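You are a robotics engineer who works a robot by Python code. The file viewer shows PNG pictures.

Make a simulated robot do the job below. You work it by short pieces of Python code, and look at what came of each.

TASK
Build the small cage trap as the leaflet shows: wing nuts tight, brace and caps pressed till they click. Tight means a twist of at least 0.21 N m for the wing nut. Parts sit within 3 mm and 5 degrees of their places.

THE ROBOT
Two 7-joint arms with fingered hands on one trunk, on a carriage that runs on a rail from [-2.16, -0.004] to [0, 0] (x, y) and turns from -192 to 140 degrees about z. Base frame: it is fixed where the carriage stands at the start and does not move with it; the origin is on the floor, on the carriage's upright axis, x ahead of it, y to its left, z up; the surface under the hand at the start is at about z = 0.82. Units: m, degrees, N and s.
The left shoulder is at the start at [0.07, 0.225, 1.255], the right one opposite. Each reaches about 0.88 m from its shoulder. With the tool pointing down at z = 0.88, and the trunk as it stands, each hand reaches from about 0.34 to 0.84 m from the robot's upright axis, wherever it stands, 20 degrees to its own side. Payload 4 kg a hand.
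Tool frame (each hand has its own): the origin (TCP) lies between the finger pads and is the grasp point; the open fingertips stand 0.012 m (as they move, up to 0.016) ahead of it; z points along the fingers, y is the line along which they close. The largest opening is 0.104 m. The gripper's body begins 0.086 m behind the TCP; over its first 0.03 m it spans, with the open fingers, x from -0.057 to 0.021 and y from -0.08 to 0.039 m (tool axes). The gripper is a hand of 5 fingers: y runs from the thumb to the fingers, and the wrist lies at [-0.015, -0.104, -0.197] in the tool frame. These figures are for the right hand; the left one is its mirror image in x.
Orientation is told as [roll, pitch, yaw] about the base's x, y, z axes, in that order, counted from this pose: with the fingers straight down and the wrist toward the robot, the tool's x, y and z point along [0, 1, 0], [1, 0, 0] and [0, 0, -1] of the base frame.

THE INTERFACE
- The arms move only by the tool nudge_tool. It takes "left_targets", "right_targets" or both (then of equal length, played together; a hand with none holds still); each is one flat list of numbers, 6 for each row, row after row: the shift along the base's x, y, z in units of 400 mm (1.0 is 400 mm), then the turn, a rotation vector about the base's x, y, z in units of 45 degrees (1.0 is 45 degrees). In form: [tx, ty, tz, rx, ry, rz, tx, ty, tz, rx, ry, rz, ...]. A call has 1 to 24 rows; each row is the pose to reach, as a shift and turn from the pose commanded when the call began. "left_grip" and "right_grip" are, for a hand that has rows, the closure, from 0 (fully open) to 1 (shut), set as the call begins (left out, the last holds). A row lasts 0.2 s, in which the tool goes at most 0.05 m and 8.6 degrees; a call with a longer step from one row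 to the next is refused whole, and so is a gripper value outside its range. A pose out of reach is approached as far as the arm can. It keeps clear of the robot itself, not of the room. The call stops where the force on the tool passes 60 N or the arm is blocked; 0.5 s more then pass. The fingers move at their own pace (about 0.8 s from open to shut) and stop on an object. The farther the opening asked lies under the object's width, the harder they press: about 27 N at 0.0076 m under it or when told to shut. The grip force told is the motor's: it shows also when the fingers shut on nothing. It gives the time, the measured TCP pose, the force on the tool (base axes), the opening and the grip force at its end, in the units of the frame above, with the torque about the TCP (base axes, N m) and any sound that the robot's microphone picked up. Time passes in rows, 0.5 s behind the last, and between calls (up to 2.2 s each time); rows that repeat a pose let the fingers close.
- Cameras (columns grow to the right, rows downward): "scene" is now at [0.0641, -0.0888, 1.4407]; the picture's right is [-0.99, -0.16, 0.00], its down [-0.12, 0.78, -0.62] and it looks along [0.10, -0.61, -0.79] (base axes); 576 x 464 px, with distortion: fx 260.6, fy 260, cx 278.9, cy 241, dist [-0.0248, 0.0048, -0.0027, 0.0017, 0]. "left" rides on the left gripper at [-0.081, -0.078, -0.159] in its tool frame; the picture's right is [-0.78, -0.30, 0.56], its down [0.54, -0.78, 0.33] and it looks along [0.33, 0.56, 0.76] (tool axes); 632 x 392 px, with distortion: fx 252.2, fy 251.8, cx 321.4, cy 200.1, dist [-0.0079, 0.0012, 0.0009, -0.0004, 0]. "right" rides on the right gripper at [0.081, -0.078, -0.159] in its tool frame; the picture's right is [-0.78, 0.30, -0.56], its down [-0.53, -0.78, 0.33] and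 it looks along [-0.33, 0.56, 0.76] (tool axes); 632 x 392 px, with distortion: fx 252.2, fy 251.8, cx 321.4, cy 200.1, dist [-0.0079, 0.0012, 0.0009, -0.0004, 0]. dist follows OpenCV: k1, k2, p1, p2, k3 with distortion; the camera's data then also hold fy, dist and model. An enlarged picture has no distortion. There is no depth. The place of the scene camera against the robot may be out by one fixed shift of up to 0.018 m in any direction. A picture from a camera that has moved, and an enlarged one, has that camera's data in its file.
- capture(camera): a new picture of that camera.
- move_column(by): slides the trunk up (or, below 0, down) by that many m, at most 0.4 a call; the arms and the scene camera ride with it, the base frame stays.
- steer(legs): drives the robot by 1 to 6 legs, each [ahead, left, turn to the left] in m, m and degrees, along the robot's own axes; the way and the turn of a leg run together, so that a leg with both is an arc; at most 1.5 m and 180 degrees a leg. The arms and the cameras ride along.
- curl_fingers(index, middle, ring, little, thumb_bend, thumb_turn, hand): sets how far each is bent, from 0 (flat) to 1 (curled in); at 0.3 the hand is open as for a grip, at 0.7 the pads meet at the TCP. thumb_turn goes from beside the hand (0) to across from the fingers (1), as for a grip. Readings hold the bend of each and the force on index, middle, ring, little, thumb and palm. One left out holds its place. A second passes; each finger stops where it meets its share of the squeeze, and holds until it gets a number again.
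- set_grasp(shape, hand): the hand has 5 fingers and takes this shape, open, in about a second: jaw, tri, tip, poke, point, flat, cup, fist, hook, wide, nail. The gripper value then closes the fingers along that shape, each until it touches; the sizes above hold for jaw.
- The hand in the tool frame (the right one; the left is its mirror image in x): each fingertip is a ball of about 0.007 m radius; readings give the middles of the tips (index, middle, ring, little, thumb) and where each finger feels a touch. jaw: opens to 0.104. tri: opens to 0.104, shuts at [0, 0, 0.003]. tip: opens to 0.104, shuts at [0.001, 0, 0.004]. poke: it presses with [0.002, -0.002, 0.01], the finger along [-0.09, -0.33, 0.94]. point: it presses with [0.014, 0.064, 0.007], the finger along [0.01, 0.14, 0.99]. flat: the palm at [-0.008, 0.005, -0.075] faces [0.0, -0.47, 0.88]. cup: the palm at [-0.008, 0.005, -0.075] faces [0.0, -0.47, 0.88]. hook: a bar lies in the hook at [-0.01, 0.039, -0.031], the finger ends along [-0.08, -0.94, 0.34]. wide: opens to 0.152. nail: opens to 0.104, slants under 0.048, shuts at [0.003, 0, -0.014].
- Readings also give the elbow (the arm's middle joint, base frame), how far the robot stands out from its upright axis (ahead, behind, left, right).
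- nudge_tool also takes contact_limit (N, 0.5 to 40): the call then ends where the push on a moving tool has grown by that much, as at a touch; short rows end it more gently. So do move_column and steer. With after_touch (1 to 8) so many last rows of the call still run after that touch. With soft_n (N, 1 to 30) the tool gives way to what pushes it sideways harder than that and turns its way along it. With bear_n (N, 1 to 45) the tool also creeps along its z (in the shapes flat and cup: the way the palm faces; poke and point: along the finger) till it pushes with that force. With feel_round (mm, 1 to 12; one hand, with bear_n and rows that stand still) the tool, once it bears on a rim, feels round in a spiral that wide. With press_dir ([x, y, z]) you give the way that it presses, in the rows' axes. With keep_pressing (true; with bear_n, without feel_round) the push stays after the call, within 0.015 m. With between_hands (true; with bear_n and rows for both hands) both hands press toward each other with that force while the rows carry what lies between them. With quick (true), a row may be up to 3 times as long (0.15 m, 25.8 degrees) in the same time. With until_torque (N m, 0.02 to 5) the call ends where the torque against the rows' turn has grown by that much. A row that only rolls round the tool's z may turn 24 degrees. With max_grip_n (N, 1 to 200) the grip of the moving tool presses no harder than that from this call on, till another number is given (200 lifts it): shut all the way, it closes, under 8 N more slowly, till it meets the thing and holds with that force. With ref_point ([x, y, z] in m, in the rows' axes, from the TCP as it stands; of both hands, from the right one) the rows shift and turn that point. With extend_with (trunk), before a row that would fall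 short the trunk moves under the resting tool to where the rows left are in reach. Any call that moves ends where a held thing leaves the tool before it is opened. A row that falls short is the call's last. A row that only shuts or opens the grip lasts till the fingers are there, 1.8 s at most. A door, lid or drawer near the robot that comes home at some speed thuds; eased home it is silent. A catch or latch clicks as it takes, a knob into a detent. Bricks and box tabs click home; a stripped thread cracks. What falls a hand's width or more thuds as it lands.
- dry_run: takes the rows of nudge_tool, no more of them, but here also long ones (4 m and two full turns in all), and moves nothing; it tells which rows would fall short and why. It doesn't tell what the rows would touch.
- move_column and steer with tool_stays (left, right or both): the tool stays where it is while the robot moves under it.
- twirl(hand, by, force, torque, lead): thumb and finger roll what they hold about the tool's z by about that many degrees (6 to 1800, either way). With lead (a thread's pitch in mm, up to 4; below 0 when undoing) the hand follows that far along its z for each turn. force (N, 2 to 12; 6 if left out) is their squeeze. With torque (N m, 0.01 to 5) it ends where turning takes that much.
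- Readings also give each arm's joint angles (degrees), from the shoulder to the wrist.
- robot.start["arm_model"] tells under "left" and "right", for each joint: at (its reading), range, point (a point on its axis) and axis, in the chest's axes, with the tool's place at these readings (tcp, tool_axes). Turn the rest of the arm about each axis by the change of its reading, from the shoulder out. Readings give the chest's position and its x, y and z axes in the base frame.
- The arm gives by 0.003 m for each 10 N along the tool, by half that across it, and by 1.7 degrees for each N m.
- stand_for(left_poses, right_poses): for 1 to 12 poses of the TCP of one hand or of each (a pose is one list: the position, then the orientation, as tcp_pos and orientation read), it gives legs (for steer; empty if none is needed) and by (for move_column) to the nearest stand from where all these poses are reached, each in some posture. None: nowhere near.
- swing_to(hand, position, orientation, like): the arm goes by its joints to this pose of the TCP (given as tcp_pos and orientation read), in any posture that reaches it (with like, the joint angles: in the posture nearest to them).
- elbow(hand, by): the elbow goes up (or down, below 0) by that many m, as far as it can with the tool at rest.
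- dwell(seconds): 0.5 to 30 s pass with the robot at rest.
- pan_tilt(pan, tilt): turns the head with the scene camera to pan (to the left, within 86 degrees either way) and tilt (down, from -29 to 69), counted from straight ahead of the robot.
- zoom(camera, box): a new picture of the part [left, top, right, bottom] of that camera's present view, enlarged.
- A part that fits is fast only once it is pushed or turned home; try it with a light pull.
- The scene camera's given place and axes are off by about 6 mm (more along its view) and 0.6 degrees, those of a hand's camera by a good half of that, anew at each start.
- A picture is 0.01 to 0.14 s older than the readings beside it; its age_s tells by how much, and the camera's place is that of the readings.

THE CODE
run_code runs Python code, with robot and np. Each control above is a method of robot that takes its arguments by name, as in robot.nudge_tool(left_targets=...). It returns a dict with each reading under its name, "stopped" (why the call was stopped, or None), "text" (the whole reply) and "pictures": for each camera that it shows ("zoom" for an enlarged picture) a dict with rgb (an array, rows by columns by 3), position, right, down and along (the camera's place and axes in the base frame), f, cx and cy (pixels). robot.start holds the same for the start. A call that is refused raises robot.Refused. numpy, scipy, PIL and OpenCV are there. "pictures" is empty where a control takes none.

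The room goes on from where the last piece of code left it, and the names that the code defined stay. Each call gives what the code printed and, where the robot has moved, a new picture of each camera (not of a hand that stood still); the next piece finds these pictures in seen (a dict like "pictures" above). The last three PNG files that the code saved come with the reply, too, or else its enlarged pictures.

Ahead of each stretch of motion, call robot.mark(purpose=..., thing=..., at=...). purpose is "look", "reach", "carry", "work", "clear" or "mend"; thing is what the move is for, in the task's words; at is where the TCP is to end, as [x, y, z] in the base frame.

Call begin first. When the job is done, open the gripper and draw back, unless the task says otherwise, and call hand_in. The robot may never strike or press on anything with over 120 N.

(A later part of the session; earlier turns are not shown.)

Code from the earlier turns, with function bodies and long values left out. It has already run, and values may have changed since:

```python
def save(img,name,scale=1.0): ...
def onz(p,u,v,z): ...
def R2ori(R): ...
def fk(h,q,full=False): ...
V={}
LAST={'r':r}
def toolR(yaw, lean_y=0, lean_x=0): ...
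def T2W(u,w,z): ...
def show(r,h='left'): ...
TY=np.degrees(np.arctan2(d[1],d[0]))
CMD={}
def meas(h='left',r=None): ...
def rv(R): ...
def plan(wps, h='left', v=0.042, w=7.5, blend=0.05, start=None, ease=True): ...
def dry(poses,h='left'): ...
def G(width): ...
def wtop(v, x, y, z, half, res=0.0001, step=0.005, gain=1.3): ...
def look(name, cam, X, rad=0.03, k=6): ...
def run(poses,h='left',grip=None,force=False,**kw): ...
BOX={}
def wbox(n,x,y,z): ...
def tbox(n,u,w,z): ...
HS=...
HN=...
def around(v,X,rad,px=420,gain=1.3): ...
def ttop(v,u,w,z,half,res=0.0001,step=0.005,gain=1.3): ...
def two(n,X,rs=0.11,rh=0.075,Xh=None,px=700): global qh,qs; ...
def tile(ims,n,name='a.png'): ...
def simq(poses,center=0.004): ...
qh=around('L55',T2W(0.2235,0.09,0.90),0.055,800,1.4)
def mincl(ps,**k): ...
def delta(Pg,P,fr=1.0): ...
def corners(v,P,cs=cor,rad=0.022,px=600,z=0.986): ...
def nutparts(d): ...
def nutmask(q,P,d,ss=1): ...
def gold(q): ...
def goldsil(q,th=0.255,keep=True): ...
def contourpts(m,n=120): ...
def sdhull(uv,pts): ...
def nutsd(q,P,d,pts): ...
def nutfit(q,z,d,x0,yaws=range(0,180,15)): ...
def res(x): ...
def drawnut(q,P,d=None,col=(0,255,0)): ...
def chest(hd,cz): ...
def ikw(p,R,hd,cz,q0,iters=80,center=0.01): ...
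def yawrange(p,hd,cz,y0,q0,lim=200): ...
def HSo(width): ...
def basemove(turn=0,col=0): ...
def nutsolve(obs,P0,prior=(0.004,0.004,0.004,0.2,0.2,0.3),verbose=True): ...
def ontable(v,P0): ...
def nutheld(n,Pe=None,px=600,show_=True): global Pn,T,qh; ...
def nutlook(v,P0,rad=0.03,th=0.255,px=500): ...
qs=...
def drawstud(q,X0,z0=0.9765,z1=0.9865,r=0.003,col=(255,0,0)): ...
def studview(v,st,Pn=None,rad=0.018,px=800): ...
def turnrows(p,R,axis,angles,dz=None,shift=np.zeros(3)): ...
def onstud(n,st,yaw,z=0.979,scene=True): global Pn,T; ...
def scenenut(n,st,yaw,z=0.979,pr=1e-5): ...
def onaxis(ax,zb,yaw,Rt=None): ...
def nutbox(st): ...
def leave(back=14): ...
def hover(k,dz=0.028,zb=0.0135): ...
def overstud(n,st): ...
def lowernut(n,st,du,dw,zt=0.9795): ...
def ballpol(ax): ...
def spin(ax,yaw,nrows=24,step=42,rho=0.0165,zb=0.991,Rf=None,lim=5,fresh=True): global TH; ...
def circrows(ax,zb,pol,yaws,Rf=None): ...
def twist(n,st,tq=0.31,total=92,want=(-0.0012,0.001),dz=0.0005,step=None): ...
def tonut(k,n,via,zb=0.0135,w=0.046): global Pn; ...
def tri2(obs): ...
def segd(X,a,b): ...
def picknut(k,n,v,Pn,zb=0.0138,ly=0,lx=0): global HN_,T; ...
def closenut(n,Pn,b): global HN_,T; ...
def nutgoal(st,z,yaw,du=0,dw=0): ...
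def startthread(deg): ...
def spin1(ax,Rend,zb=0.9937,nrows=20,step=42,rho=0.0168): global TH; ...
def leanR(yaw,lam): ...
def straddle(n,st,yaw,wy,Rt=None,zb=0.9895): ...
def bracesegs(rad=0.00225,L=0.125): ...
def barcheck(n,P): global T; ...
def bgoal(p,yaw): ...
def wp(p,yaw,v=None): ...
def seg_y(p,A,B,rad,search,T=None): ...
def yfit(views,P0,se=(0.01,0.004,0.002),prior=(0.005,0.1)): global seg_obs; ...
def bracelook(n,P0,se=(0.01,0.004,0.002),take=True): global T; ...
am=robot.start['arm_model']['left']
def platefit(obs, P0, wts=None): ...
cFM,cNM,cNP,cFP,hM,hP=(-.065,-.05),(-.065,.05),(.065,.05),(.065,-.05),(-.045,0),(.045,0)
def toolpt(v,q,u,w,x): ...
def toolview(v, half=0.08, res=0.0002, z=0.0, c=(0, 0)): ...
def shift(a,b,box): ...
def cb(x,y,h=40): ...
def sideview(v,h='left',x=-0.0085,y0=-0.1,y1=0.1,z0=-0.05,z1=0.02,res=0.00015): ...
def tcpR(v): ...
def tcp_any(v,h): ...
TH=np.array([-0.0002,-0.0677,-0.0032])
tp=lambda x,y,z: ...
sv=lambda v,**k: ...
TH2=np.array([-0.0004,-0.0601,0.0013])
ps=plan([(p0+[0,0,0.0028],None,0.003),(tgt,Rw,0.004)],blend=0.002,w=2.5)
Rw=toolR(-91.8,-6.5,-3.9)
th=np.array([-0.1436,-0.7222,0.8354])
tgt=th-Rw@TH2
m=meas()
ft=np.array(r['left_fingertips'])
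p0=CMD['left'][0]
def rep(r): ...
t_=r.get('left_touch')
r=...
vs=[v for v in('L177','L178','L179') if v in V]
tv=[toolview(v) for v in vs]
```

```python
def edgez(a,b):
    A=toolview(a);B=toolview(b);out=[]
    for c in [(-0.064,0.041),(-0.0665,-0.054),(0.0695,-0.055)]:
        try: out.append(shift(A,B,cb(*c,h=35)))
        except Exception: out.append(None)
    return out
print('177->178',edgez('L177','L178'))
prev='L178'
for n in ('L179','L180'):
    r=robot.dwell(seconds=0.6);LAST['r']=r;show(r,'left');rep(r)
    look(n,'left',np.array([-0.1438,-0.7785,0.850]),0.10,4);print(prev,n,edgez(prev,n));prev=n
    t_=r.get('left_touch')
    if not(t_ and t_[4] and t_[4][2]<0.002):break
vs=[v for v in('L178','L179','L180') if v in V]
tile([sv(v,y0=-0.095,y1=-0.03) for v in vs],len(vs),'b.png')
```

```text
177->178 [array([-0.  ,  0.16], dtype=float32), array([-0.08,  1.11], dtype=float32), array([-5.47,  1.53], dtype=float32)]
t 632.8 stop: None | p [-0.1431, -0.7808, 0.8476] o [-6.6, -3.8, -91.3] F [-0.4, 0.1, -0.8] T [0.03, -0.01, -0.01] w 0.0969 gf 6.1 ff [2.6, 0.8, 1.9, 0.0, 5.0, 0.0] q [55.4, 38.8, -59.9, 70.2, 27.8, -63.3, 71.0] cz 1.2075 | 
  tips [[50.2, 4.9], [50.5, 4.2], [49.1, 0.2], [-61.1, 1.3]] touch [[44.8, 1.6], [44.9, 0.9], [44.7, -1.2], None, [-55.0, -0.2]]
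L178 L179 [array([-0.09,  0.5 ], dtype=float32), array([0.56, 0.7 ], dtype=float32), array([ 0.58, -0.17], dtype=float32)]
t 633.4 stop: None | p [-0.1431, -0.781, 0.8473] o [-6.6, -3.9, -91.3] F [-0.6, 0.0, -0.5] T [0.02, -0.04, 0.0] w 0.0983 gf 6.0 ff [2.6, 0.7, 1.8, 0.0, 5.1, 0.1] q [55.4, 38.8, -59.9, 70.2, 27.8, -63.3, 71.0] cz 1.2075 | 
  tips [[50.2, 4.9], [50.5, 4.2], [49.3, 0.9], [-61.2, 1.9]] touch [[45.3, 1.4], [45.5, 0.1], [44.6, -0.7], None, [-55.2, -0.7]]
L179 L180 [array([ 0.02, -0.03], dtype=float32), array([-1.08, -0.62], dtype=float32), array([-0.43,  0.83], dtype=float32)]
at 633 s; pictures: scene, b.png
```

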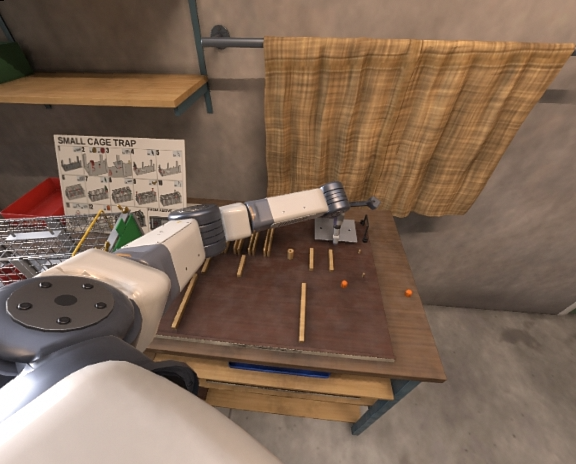

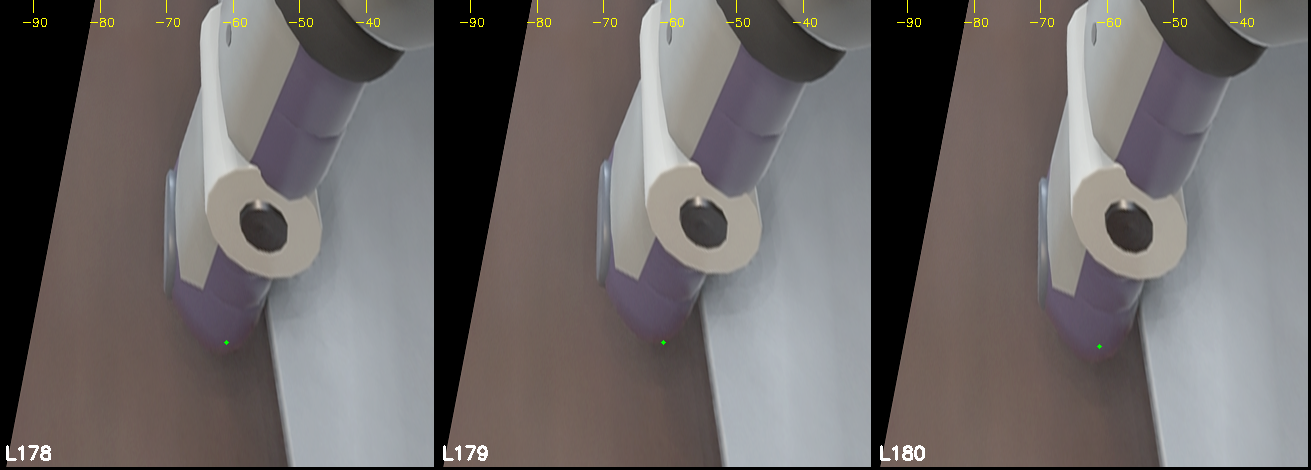

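```python
robot.mark(purpose='mend',thing='guard plate',at=(CMD['left'][0]-[0,0,0.007]).tolist())
p0=CMD['left'][0]
r=run([(p0-[0,0,z],Rw) for z in (0.0025,0.005,0.0068)]);rep(r)
r=run([CMD['left']]*2,grip=1-0.0960/0.152,max_grip_n=200);rep(r)
look('L181','left',np.array([-0.1438,-0.7785,0.850]),0.10,4)
prev='L181'
for n in ('L182','L183'):
    r=robot.dwell(seconds=0.6);LAST['r']=r;show(r,'left');rep(r)
    look(n,'left',np.array([-0.1438,-0.7785,0.850]),0.10,4);print(prev,n,edgez(prev,n));prev=n
vs=['L181','L182','L183']
tile([sv(v,y0=-0.095,y1=-0.03) for v in vs]+[sv(v,x=-0.0135,y0=0.02,y1=0.085) for v in vs],len(vs),'b.png')
```

```text
t 634.3 stop: None | p [-0.1449, -0.7817, 0.8418] o [-6.7, -3.7, -91.3] F [0.0, -0.4, 2.8] T [0.19, 0.01, 0.05] w 0.0979 gf 6.1 ff [3.1, 0.8, 1.4, 0.0, 5.9, 0.0] q [55.2, 38.3, -59.9, 69.1, 27.8, -62.6, 70.8] cz 1.2075 | left joints allow a turn about the tool's z of: [90.0, -70.0]
   meas-cmd mm [-0.4  0.4 -0.1] deg [0.18 0.18 0.05]
  tips [[50.8, 5.6], [50.5, 4.2], [49.3, 0.9], [-62.6, 2.1]] touch [[45.7, 0.8], [44.7, 1.6], [44.4, -0.9], None, [-55.4, -4.8]]
t 635.3 stop: None | p [-0.1449, -0.7814, 0.8414] o [-6.7, -3.6, -91.3] F [-0.5, 1.2, 1.2] T [0.16, 0.02, 0.03] w 0.0969 gf 2.8 ff [1.9, 0.5, 1.1, 0.1, 4.6, 0.0] q [55.2, 38.3, -59.9, 69.1, 27.8, -62.6, 70.8] cz 1.2075 | left joints allow a turn about the tool's z of: [90.0, -70.0]
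   meas-cmd mm [-0.4  0.7 -0.5] deg [0.28 0.18 0.05]
  tips [[50.9, 3.9], [49.3, 4.1], [49.3, 0.9], [-62.2, 0.9]] touch [[46.0, 0.7], [44.9, 1.1], [43.9, -0.6], None, [-54.4, -6.3]]
t 635.9 stop: None | p [-0.144, -0.7816, 0.8413] o [-6.7, -3.6, -91.4] F [0.0, 0.8, 2.3] T [0.18, 0.0, 0.01] w 0.0974 gf 6.7 ff [3.7, 0.9, 1.7, 0.0, 7.1, 0.0] q [55.2, 38.3, -59.9, 69.1, 27.8, -62.6, 70.8] cz 1.2075 | 
  tips [[50.9, 4.0], [50.1, 4.7], [49.1, 1.6], [-62.2, 0.9]] touch [[45.8, 0.4], [44.8, 1.1], [45.3, -1.1], None, [-54.1, -6.1]]
L181 L182 [array([0.22, 0.04], dtype=float32), array([-0.11, -0.42], dtype=float32), array([ 0.13, -0.08], dtype=float32)]
t 636.5 stop: None | p [-0.1438, -0.7817, 0.8415] o [-6.7, -3.6, -91.4] F [-0.2, 0.6, 2.5] T [0.2, -0.02, -0.01] w 0.0971 gf 4.1 ff [3.5, 0.8, 1.6, 0.0, 6.7, 0.0] q [55.2, 38.3, -59.9, 69.1, 27.8, -62.6, 70.8] cz 1.2072 | 
  tips [[51.4, 3.6], [50.1, 4.7], [48.9, 0.4], [-63.6, 1.5]] touch [[45.4, 0.7], [45.4, 1.6], [45.4, -1.3], None, [-54.1, -6.0]]
L182 L183 [array([-0.07, -0.11], dtype=float32), array([-0.12, -0.06], dtype=float32), array([-0.44,  0.09], dtype=float32)]
at 636 s; pictures: scene, left, b.png
```

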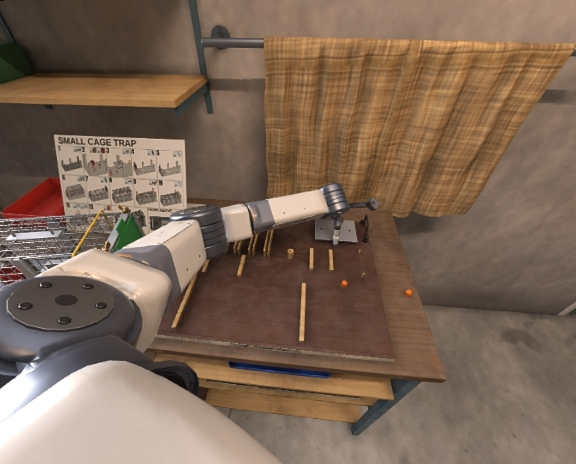

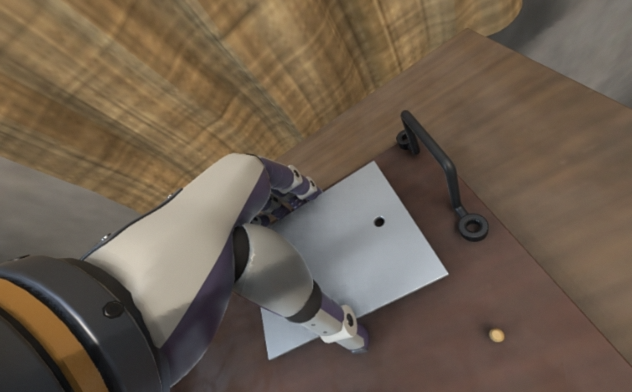

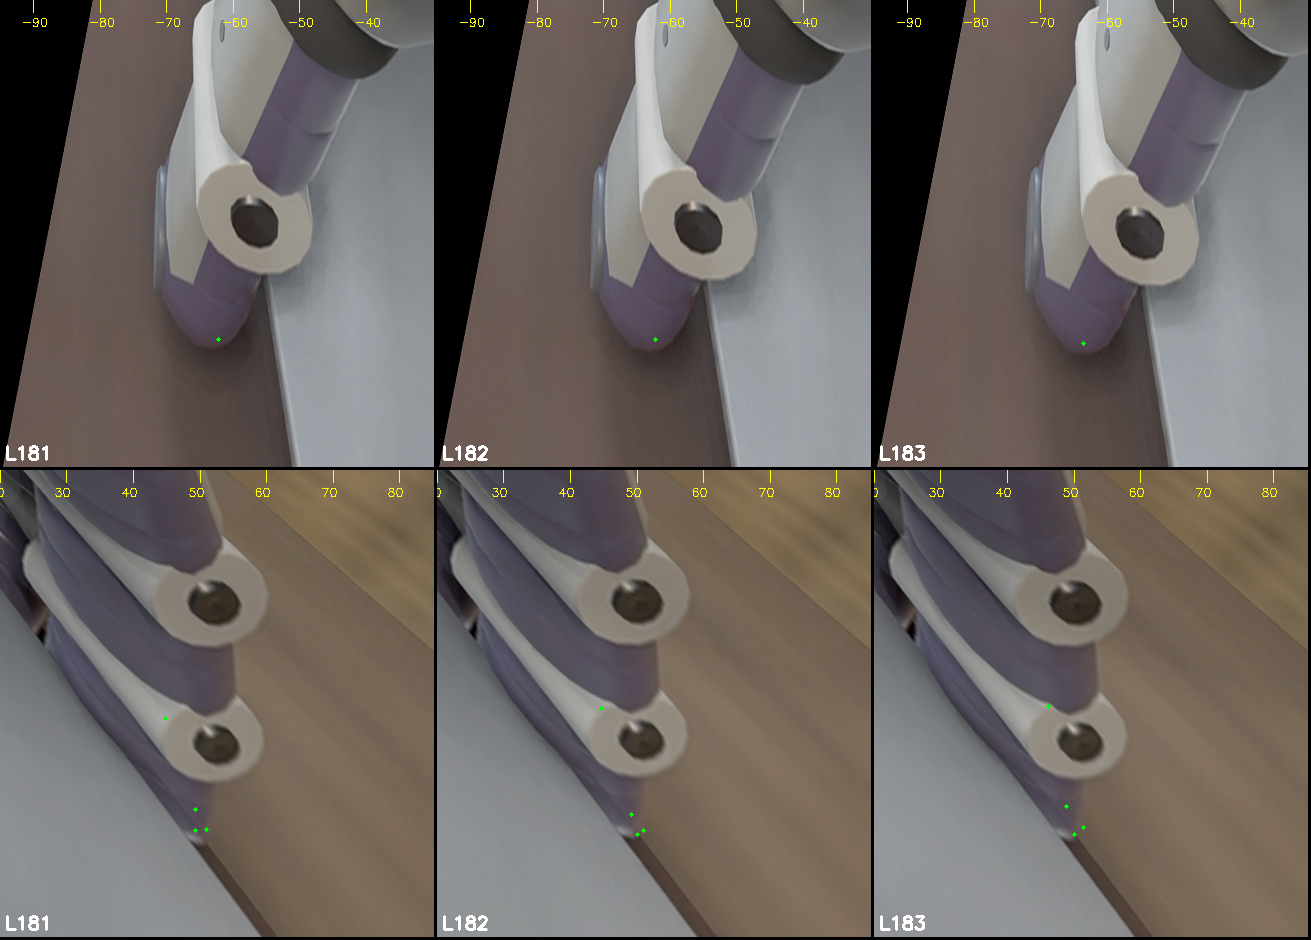

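```python
X=np.array([-0.1438,-0.7725,0.842]);q=around('L170',X,0.10,800)
for uv in [(1204,201),(1229,183),(1073,291),(1094,276)]: print('batten end',np.round(onz(q,uv[0]-804,uv[1],0.840),4))
q=around('S161',np.array([-0.1438,-0.7775,0.844]),0.14,800)
for uv in [(230,186),(560,205),(790,218)]: print('table far edge',np.round(onz(q,uv[0],uv[1],0.820),4))
for uv in [(100,297),(600,333)]: print('tray far edge',np.round(onz(q,uv[0],uv[1],0.828),4))
for n,h in zip(HN,HS): print(n,np.round(h*1000,1))
for k in ('table','tray','roofp','postMN','handle','wall','bracep','side0'): print(k,BOX[k])
save(wtop('S161',-0.12,-0.72,0.83,0.2,0.0005,0.05),'a.png')
```

```text
batten end [-0.1639 -0.8246  0.84  ]
batten end [-0.1727 -0.8248  0.84  ]
batten end [-0.1141 -0.8246  0.84  ]
batten end [-0.1226 -0.8247  0.84  ]
table far edge [-0.087  -0.9301  0.82  ]
table far edge [-0.2186 -0.9317  0.82  ]
table far edge [-0.3091 -0.933   0.82  ]
tray far edge [-0.0374 -0.8432  0.828 ]
tray far edge [-0.223  -0.8422  0.828 ]
itip [ 0. 10.  3.  8.]
idip [  0.  20. -12.   9.]
ipip [ -5.  33. -35.  11.]
ipp [ -8.  28. -58.  11.]
imcp [-10.  22. -78.  13.]
mdip [ 11.  12. -22.   9.]
rdip [ 28.  10. -26.   9.]
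mpip [ 11.  33. -35.  11.]
rpip [ 28.  31. -38.  11.]
lpip [ 45.  26. -45.  11.]
ttip [  0. -12.   3.   8.]
tip_ [  0. -25. -18.  11.]
tmcp [ -3. -37. -45.  13.]
tbase [ -4. -35. -78.  20.]
palm [ -3.  18. -85.  20.]
palm [  -3.   -5. -100.   20.]
palm [  -3.  -30. -115.   20.]
palm [ 18.  18. -85.  20.]
palm [  18.   -5. -100.   20.]
palm [  18.  -30. -115.   20.]
palm [ 38.  18. -85.  20.]
palm [  38.   -5. -100.   20.]
palm [  38.  -30. -115.   20.]
fl1 [  15.  -50. -125.   36.]
fl2 [  15.  -71. -153.   38.]
wrist [  15. -104. -197.   50.]
cam [ -85.  -85. -168.   22.]
brk [ -50.  -80. -160.   12.]
table (array([ 0.2865, -0.6375,  0.8   ]), array([0.6435, 0.2925, 0.02  ]), array([[1., 0., 0.],
       [0., 1., 0.],
       [0., 0., 1.]]))
tray (array([ 0.0235, -0.6125,  0.824 ]), array([0.2765, 0.2375, 0.004 ]), array([[1., 0., 0.],
       [0., 1., 0.],
       [0., 0., 1.]]))
roofp (array([ 0.6076, -0.5207,  0.9745]), array([0.205 , 0.0825, 0.0025]), array([[ 0.9786, -0.2059,  0.    ],
       [ 0.2059,  0.9786,  0.    ],
       [ 0.    ,  0.    ,  1.    ]]))
postMN (array([ 0.5915, -0.4508,  0.897 ]), array([0.014, 0.006, 0.077]), array([[ 0.9786, -0.2059,  0.    ],
       [ 0.2059,  0.9786,  0.    ],
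       [ 0.    ,  0.    ,  1.    ]]))
handle (array([-0.2385, -0.79  ,  0.8565]), array([0.0055, 0.03  , 0.0285]), array([[1., 0., 0.],
       [0., 1., 0.],
       [0., 0., 1.]]))
wall (array([ 0.25, -1.03,  1.  ]), array([1.25, 0.07, 1.  ]), array([[1., 0., 0.],
       [0., 1., 0.],
       [0., 0., 1.]]))
bracep (array([ 0.4804, -0.5475,  0.916 ]), array([0.003, 0.088, 0.066]), array([[ 0.9786, -0.2059,  0.    ],
       [ 0.2059,  0.9786,  0.    ],
       [ 0.    ,  0.    ,  1.    ]]))
side0 (array([ 0.7179, -0.5711,  0.8975]), array([0.0915, 0.002 , 0.0745]), array([[ 0.9786, -0.2059,  0.    ],
       [ 0.2059,  0.9786,  0.    ],
       [ 0.    ,  0.    ,  1.    ]]))
at 636 s; pictures: a.png
```

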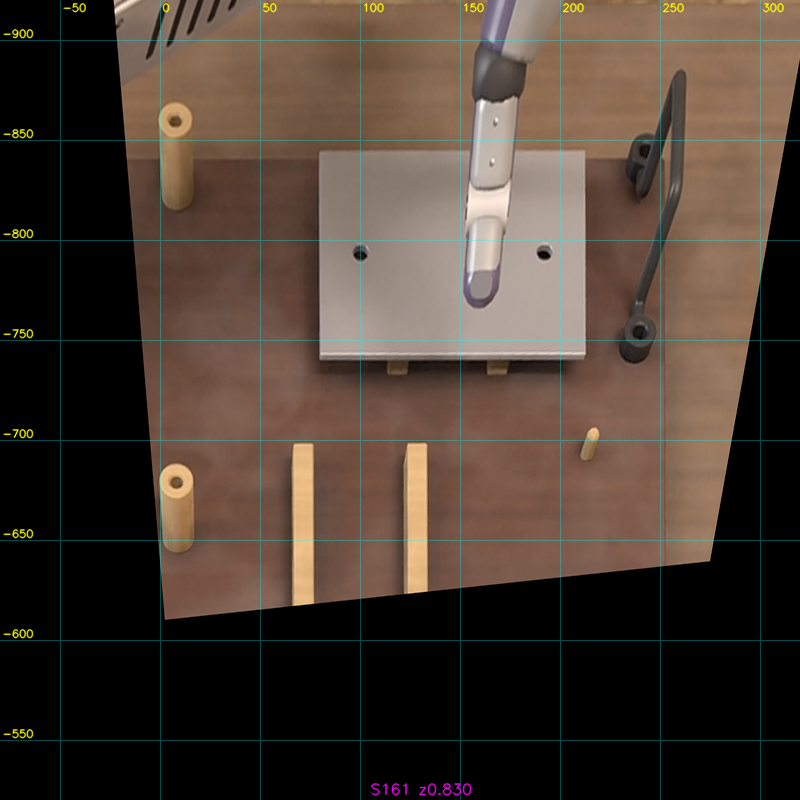

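```python
vs=['L17','L92','L155','L108','L35']
ims=[sv(v,y0=-0.065,y1=0.03,z0=-0.075,z1=0.015,res=0.0002) for v in vs]
tile(ims,3,'a.png')
print([k for k in V if k[0] in'SL' and k[1:3] in('15','10')])
tile([ttop(v,0,0.03,0.9755,0.09,0.00025) for v in('L157','S157')],2,'b.png')
```

```text
['L10', 'L15', 'L15m', 'L100', 'L101', 'S101', 'L101w', 'L102', 'S102', 'L102w', 'L103', 'S103', 'S103n', 'L104', 'S104', 'S105', 'L105', 'S106', 'L106', 'L107', 'L108', 'S108', 'L109', 'S109', 'L150', 'S150', 'S150b', 'S150c', 'L151', 'S151', 'S152', 'L152', 'S153', 'L153', 'L154', 'S154', 'L155', 'S155', 'L156', 'S156', 'L157', 'S157', 'L158', 'S158', 'S159', 'L159', 'L159b', 'S159b', 'S159p']
at 636 s; pictures: a.png, b.png
```

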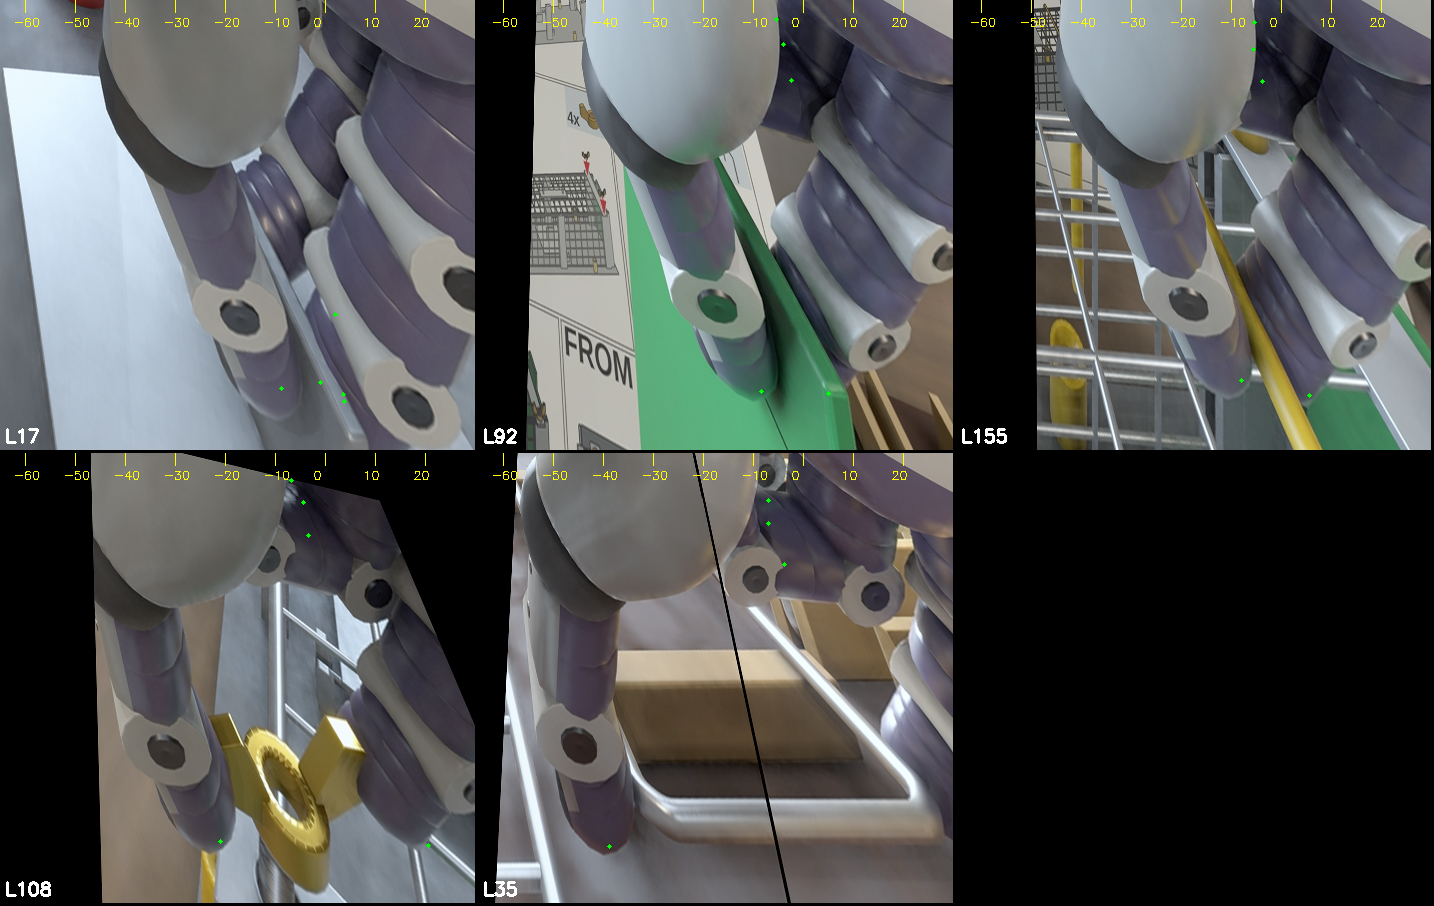

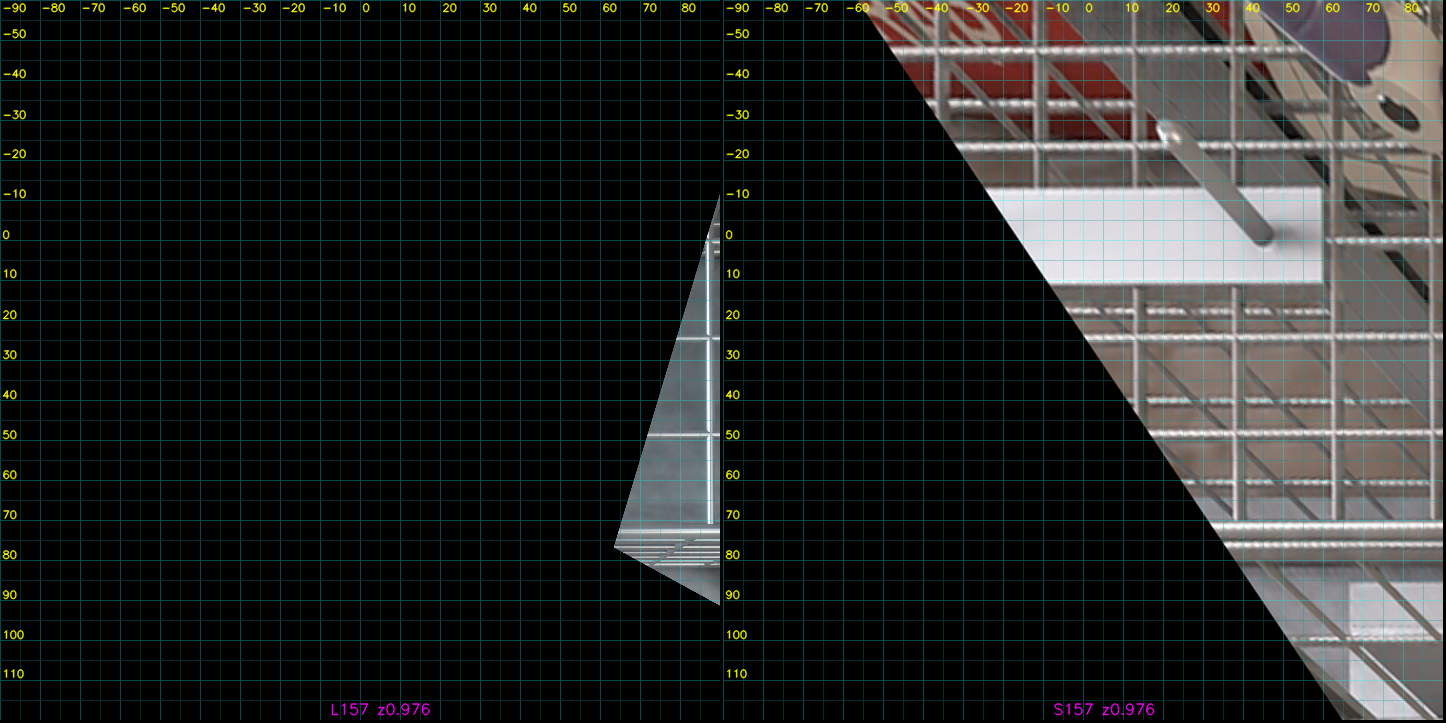

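```python
wbox('batM',(-0.1735,-0.1639),(-0.8246,-0.731),(0.828,0.840));wbox('batP',(-0.1230,-0.1138),(-0.8246,-0.731),(0.828,0.840))
wbox('batN1',(-0.1315,-0.1219),(-0.688,-0.60),(0.828,0.840));wbox('batN2',(-0.0757,-0.066),(-0.688,-0.60),(0.828,0.840))
wbox('peg1',(-0.216,-0.208),(-0.697,-0.688),(0.828,0.842));wbox('peg2',(-0.216,-0.206),(-0.605,-0.595),(0.828,0.842))
wbox('cap1',(-0.165,-0.149),(-0.573,-0.557),(0.828,0.845));wbox('cap2',(-0.333,-0.317),(-0.566,-0.55),(0.82,0.837))
wbox('bs1',(-0.018,-0.001),(-0.659,-0.643),(0.828,0.859));wbox('bs2',(-0.018,-0.001),(-0.832,-0.816),(0.828,0.859))
tbox('roofp',(-0.205,0.205),(-0.074,0.074),(0.972,0.977))
TB=np.array([0,-0.0225,0.003])
Rp=toolR(-90,0,-50)
m=meas()
pre=np.array([-0.1433,-0.714,0.8395])-Rp@TB;end=np.array([-0.1433,-0.795,0.8395])-Rp@TB
ps=plan([(m[0]+[0,0,0.03],None),(pre+[0,0.004,0.03],Rp),(pre,Rp),(end,Rp)],start=m,blend=0.01)
print(dry(ps)[:200]);print(simq(ps)[::3]);print(simq(ps)[-1])
mincl(ps[-6:],hs=HSo(0.03),top=8)
qpick=simq(ps)[-1][:7]
Rt=toolR(TY-90,0,-81);pt=T2W(0,0.037,1.005)
for hd in (-125.8,-115,-105,-95,-85,-75,-65):
    for cz in (1.207,):
        q,ep,er=ikw(pt,Rt,hd,cz,qpick,iters=200);q2_,ep2,er2=ikw(end,Rp,hd,cz,qpick,iters=200)
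        print(hd,'place',np.round(q),round(ep*1000,1),round(er,3),'| pick',np.round(q2_),round(ep2*1000,1))
```

```text
every row is in reach
left fingertips at the last pose, as now bent (base frame): [[-0.148, -0.843, 0.894], [-0.131, -0.843, 0.894], [-0.114, -0.839, 0.895], [-0.1, -0.826, 0.902], [-0.143, -0.768, 0.
[[ 56.  40. -59.  72.  29. -65.  70.   0.]
 [ 51.  42. -64.  87.   2. -72.  88.   0.]
 [ 45.  39. -70.  91. -28. -83.  99.   0.]
 [ 46.  34. -70.  72. -35. -72. 107.   0.]]
[ 47.  33. -69.  68. -35. -69. 107.   0.]
clear mm: [(3.5, 'tray', 'tip_', 5), (6.6, 'batN1', 'tip_', 2), (9.4, 'batP', 'tip_', 4), (9.5, 'batM', 'tmcp', 5), (11.5, 'table', 'tip_', 5), (14.1, 'cap1', 'wrist', 4), (61.2, 'peg1', 'tip_', 1)] | rows 6 ik err 0.0000 q_end [ 47.  33. -69.  68. -35. -70. 107.]
-125.8 place [  98.  145. -135.   95.  -99.  -67.  170.] 87.1 5.709 | pick [ 40.  30. -56.  68. -43. -65. 101.] 0.0
-115 place [ 101.  138. -141.   94.  -97.  -70.  170.] 14.4 7.724 | pick [ 48.  14. -62.  54. -46. -59. 103.] 0.0
-105 place [ 107.  123. -145.   95.  -95.  -69.  170.] 12.6 3.37 | pick [ 54.  -2. -69.  34. -49. -52. 110.] 0.0
-95 place [  92.   99. -145.   94.  -82.  -81.  170.] 2.1 0.835 | pick [ 61. -21. -90.  10. -40. -43. 124.] 14.5
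-85 place [ 21.  84. -66.  91. -84. -74. 168.] 0.0 0.0 | pick [ 58. -21. -82.  23. -47. -40. 115.] 53.7
-75 place [ 36.  71. -70.  87. -92. -61. 167.] 0.0 0.0 | pick [ 57. -21. -84.  30. -45. -38. 110.] 117.4
-65 place [ 50.  58. -80.  80. -95. -56. 168.] 0.0 0.006 | pick [ 54. -21. -86.  36. -46. -35. 105.] 193.5
at 636 s; pictures: scene
```

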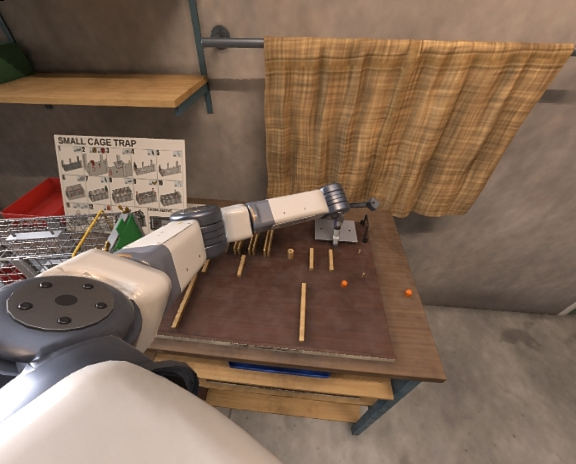

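```python
lo=np.array(am['range'])[:,0];hi=np.array(am['range'])[:,1]
rng=np.random.default_rng(0)
def best(p,R,hd,cz,n=14,sign=-1):
    out=[]
    for i in range(n):
        q0=lo+(hi-lo)*(0.15+0.7*rng.random(7));q0[5]=sign*abs(q0[5])
        q,ep,er=ikw(p,R,hd,cz,q0,iters=120)
        if ep<0.001 and er<0.3 and q[5]*sign>0: out.append((np.minimum(q-lo,hi-q).min(),q))
    return sorted(out,key=lambda a:-a[0])
import time;t0=time.time()
for hd in (-85,-70,-55,-40):
    for cz in (1.05,1.207):
        for phi in (75,83):
            Rt=toolR(TY-90,0,-phi)
            q,ep,er=ikw(pt,Rt,hd,cz,np.array([47,45,-69,75,-70,-69,140.]),iters=150)
            print(hd,cz,phi,np.round(q),round(ep*1000,1),round(er,2))
print(time.time()-t0)
Rt=toolR(TY-90,0,-81)
print(robot.stand_for(left_poses=[list(pt)+list(R2ori(Rt))])['text'])
```

```text
-85 1.05 75 [ 51. 103. -76. 109. -72. -49. 163.] 0.0 0.0
-85 1.05 83 [ 44. 100. -73. 106. -76. -61. 165.] 0.0 0.0
-85 1.207 75 [ 26.  88. -70.  95. -81. -68. 167.] 0.0 0.0
-85 1.207 83 [ 23.  83. -68.  89. -85. -76. 169.] 0.0 0.0
-70 1.05 75 [ 47.  76. -56. 102. -73. -32. 150.] 0.0 0.0
-70 1.05 83 [ 49.  74. -62.  99. -83. -42. 158.] 0.0 0.0
-70 1.207 75 [ 44.  67. -73.  88. -90. -50. 164.] 0.0 0.0
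-70 1.207 83 [ 45.  64. -77.  82. -94. -61. 168.] 0.0 0.01
-55 1.05 75 [ 54.  49. -54.  90. -81. -17. 146.] 0.0 0.0
-55 1.05 83 [ 63.  50. -72.  87. -90. -35. 160.] 0.0 0.0
-55 1.207 75 [ 60.  46. -86.  76. -95. -45. 168.] 0.0 0.0
-55 1.207 83 [ 65.  42. -99.  70. -90. -61. 170.] 1.8 0.75
-40 1.05 75 [ 73.  28. -78.  74. -91. -24. 165.] 0.0 0.01
-40 1.05 83 [ 77.  27. -90.  70. -90. -40. 170.] 0.8 0.34
-40 1.207 75 [  72.   23. -104.   62.  -87.  -48.  170.] 10.4 3.91
-40 1.207 83 [ 67.  21. -99.  57. -92. -54. 170.] 12.1 5.98
2.4999918937683105
legs: []
by: 0.0
at 636 s; pictures: scene
```

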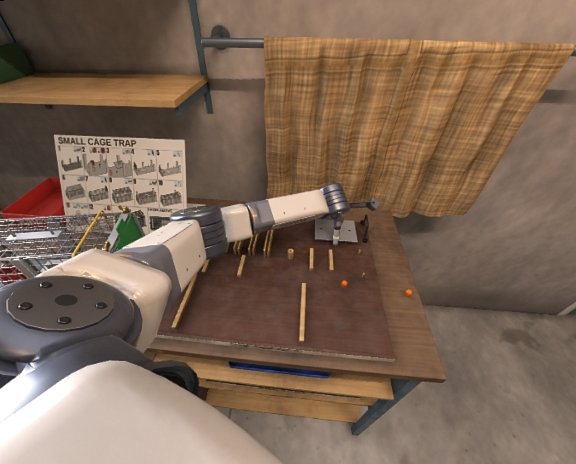

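```python
def elbowpos(q,hd,cz):
    Q,c=chest(hd,cz);J=fk('left',q,True)[2]@Q.T+c;return J[3]
for hd in (-125.8,-100,-80):
  for sg in (-1,1):
    o=best(pt,Rt,hd,1.207,n=16,sign=sg)
    sh=[]
    for mg,q in o:
        if any(np.abs(q-s).max()<25 for s in sh):continue
        sh.append(q);print(hd,sg,round(mg),np.round(q),'elbow',np.round(elbowpos(q,hd,1.207),2))
```

```text
-125.8 -1 34 [-10.  15. 113.  84. 119. -62. -92.] elbow [ 0.26 -0.2   0.89]
-125.8 1 35 [-11.  14. 112.  84. -59.  61.  87.] elbow [ 0.26 -0.19  0.89]
-125.8 1 33 [-28.  10.  95.  84. -30.  48.  72.] elbow [ 0.3  -0.11  0.92]
-125.8 1 17 [-49.  12.  75.  84.  13.  45.  42.] elbow [ 0.36 -0.04  0.99]
-100 -1 33 [  4.  10.  76.  93. 114. -52. -94.] elbow [ 0.28 -0.15  0.88]
-100 -1 32 [ 28.   9.  97.  93.  88. -78. -89.] elbow [ 0.25 -0.27  0.91]
-100 1 39 [-27.  25.  51.  93.   1.  32.  41.] elbow [ 0.39 -0.01  0.93]
-100 1 38 [-11.  15.  63.  93. -42.  39.  73.] elbow [ 0.32 -0.07  0.89]
-100 1 32 [ 12.   9.  83.  93. -76.  61.  89.] elbow [ 0.27 -0.19  0.88]
-100 1 28 [-38.  34.  43.  93.  32.  36.  18.] elbow [0.44 0.01 0.98]
-100 1 19 [ 31.  98. -99.  93. 109.  96.  -4.] elbow [ 0.55 -0.15  1.23]
-80 -1 18 [ 32.  -5.  72.  89.  86. -69. -95.] elbow [ 0.26 -0.22  0.92]
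-80 -1 5 [ 12.  75. -46.  89. -93. -62. 167.] elbow [ 0.56 -0.01  1.11]
-80 -1 5 [ 44.  78. -85.  89. -85. -70. 167.] elbow [ 0.57 -0.03  1.14]
-80 1 55 [-9. 58. -6. 89. 63. 43. -6.] elbow [0.51 0.03 1.02]
-80 1 55 [-6. 35. 17. 89. 11. 28. 27.] elbow [0.43 0.01 0.93]
-80 1 55 [  9.  74. -41.  89.  85.  60. -13.] elbow [ 0.56 -0.    1.1 ]
-80 1 47 [ 32.  78. -71.  89.  92.  68. -13.] elbow [ 0.57 -0.03  1.13]
-80 1 47 [ -1.  24.  27.  89. -25.  29.  54.] elbow [ 0.38 -0.02  0.9 ]
at 636 s; pictures: none, as the robot has not moved
```

```python
m=meas();CMD['left']=(m[0],Rw)
up=m[0]+[0,0.012,0.045]
robot.mark(purpose='mend',thing='guard plate',at=up.tolist())
ps=[(m[0],Rw),(m[0]+[0,0,0.002],Rw)]+plan([(m[0]+[0,0,0.022],Rw,0.012),(up,toolR(-90,-2,-10),0.015)],start=(m[0]+[0,0,0.002],Rw),blend=0.008)
r=run(ps,grip=1-0.122/0.152,max_grip_n=14)
two('184',np.array([-0.1438,-0.7785,0.842]),rs=0.12,rh=0.10,px=800)
tile([qs['rgb'],qh['rgb']],2,'a.png')
r=robot.set_grasp(shape='tip',hand='left');LAST['r']=r;show(r,'left');print(r['left_fingertips'])
```

```text
t 639.4 stop: None | p [-0.1439, -0.7706, 0.8858] o [-2.1, -10.2, -89.5] F [0.0, 0.5, -0.1] T [-0.02, 0.01, 0.0] w 0.1229 gf 0.0 ff [0.1, 0.0, 0.0, 0.0, 0.0, 0.0] q [56.9, 39.4, -61.0, 78.4, 19.8, -73.4, 75.5] cz 1.2072 | left joints allow a turn about the tool's z of: [120.0, -80.0]
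   meas-cmd mm [-0.1 -0.9 -0.7] deg [-0.21  0.07  0.14]
t 640.3 stop: None | p [-0.1439, -0.7707, 0.8857] o [-2.1, -10.1, -89.5] F [0.5, -0.3, 0.0] T [0.02, -0.01, 0.03] w 0.0968 gf 0.1 ff [0.0, 0.0, 0.1, 0.0, 0.0, 0.0] q [56.9, 39.4, -61.0, 78.4, 19.8, -73.4, 75.5] cz 1.2072 | 
[[0.0004, 0.0581, 0.0013], [0.0088, -0.0029, -0.0457], [0.0247, -0.0068, -0.0528], [0.0371, -0.0086, -0.0566], [0.0001, -0.0604, 0.0013]]
at 640 s; pictures: scene, left, a.png
```

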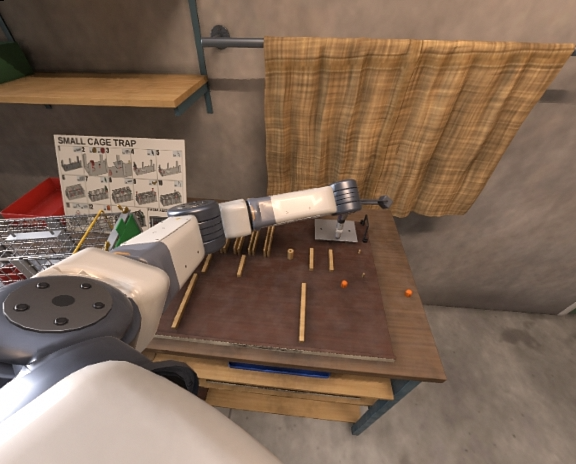

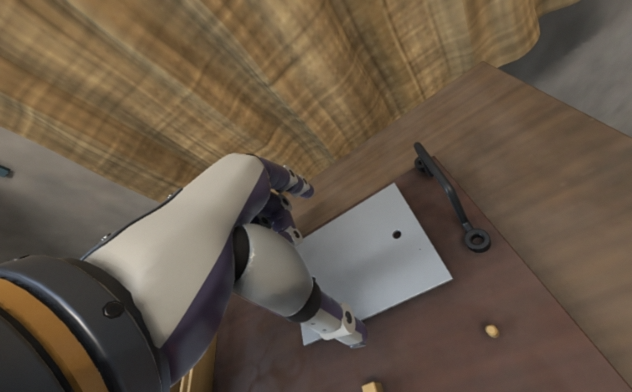

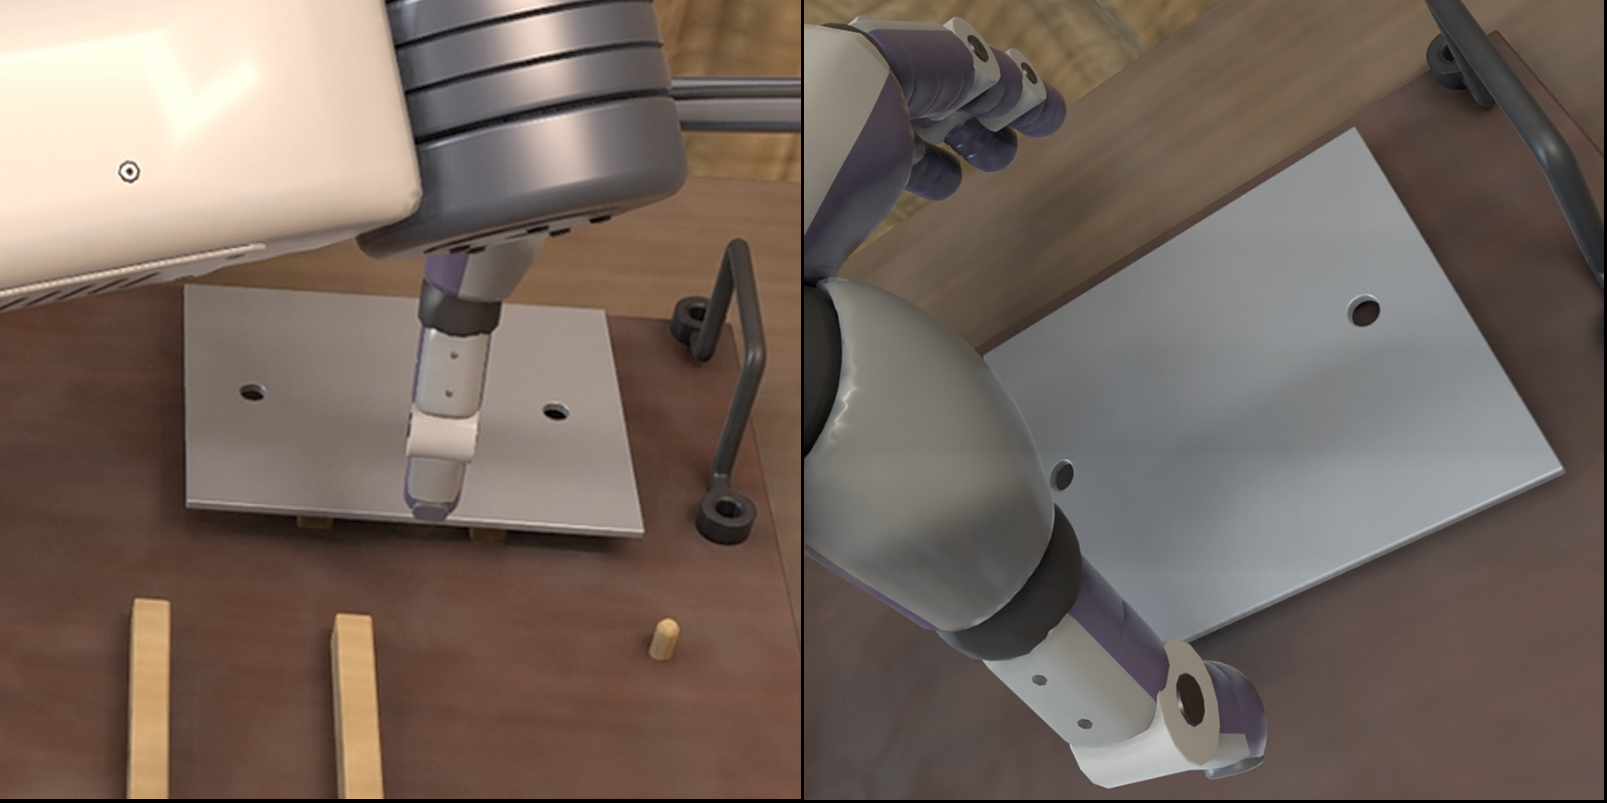

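```python
P0=(np.array([-0.143,-0.777,0.842]),np.eye(3))
oh=[(qh,cFM,(1354-804,127)),(qh,cFP,(984-804,355)),(qh,hM,(1363.5-804,310)),(qh,cNM,(1563-804,468)),(qh,hP,(1061-804,475))]
os_=[(qs,cFP,(184,285)),(qs,cFM,(605,310)),(qs,cNM,(643,532)),(qs,cNP,(187,501)),(qs,hP,(253,392)),(qs,hM,(556,410))]
for o in (oh,os_):
    P,e=platefit(o,P0);print(np.round(P[0],4),np.round(np.degrees(rv(P[1])),1),e)
Pp,_=platefit(oh,P0)
xc=Pp[0][0];print(xc)
Rp=toolR(-90,0,-48)
tb=lambda x,y,z:np.array([x,y,z])-Rp@TB
tgt=tb(xc,-0.7135,0.8425)
robot.mark(purpose='reach',thing='guard plate',at=tgt.tolist())
ps=plan([(tb(xc,-0.711,0.868),Rp,0.03),(tgt,Rp,0.009)],blend=0.015,w=6.5)
print(len(ps),dry(ps)[:30]);c=mincl(ps[:],hs=HSo(0.03),top=5)
print(np.round([p[0]+p[1]@np.array([0,-0.06,0.001]) for p in ps[:4]],3))
```

```text
[-0.1441 -0.7787  0.8429] [ 0.6 -0.1  0.7] [ 0.6 -0.4 -0.4  0.1 -0.4  0.6 -0.1 -0.3  0.3 -0. ]
[-0.1447 -0.7785  0.8415] [0.3 0.2 0.5] [ 1.  -0.6 -0.5 -0.3  0.9 -0.9 -0.4  0.1 -0.5  0.3 -0.6  1.4]
-0.1440740425041916
10 every row is in reach
left fin
clear mm: [(3.1, 'batN1', 'tip_', 9), (7.2, 'tray', 'ttip', 9), (15.2, 'table', 'ttip', 9), (19.3, 'batM', 'ttip', 9), (20.2, 'batP', 'ttip', 9)] | rows 10 ik err 0.0000 q_end [ 42.  36. -70.  86. -34. -82. 102.]
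[[-0.144 -0.708  0.872]
 [-0.144 -0.703  0.867]
 [-0.144 -0.698  0.861]
 [-0.144 -0.694  0.855]]
at 640 s; pictures: scene
```

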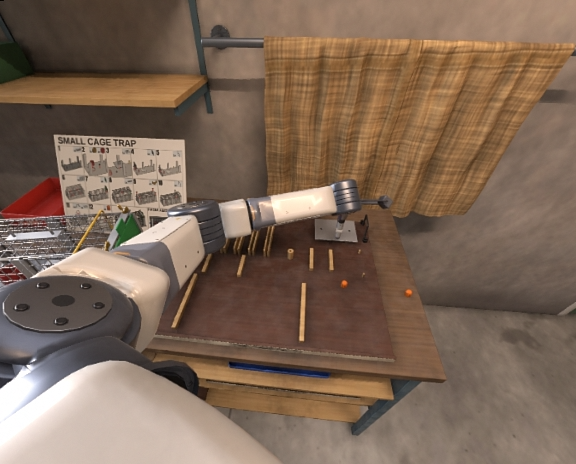

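```python
tgt=tb(-0.1443,-0.7160,0.8420)
ps=plan([(tb(-0.1443,-0.712,0.868),Rp,0.03),(tgt,Rp,0.009)],blend=0.015,w=6.5)
r=run(ps,grip=G(0.030))
m=meas();ft=np.array(r['left_fingertips']);print(ft[[0,4]],np.round(m[0]+ft[[0,4]]@m[1].T,4),r.get('left_touch'))
two('185',np.array([-0.1438,-0.7585,0.845]),rs=0.12,rh=0.10,px=800)
tile([qs['rgb'],qh['rgb']],2,'a.png')
```

```text
t 644.9 stop: None | p [-0.1438, -0.7294, 0.8598] o [0.1, -48.2, -90.3] F [-0.9, -0.3, -0.7] T [0.01, -0.01, -0.02] w 0.0294 gf 0.0 ff [0.1, 0.0, 0.0, 0.1, 0.1, 0.1] q [45.9, 36.8, -75.9, 85.0, -30.7, -83.1, 105.6] cz 1.2066 | left joints allow a turn about the tool's z of: [120.0, -140.0]
   meas-cmd mm [ 0.5 -0.6 -0.9] deg [-0.2  -0.07 -0.23]
[[-0.0004  0.0226  0.0041]
 [ 0.0009 -0.0231  0.0034]] [[-0.1443 -0.7475  0.8739]
 [-0.1428 -0.7165  0.8403]] None
at 645 s; pictures: scene, left, a.png
```

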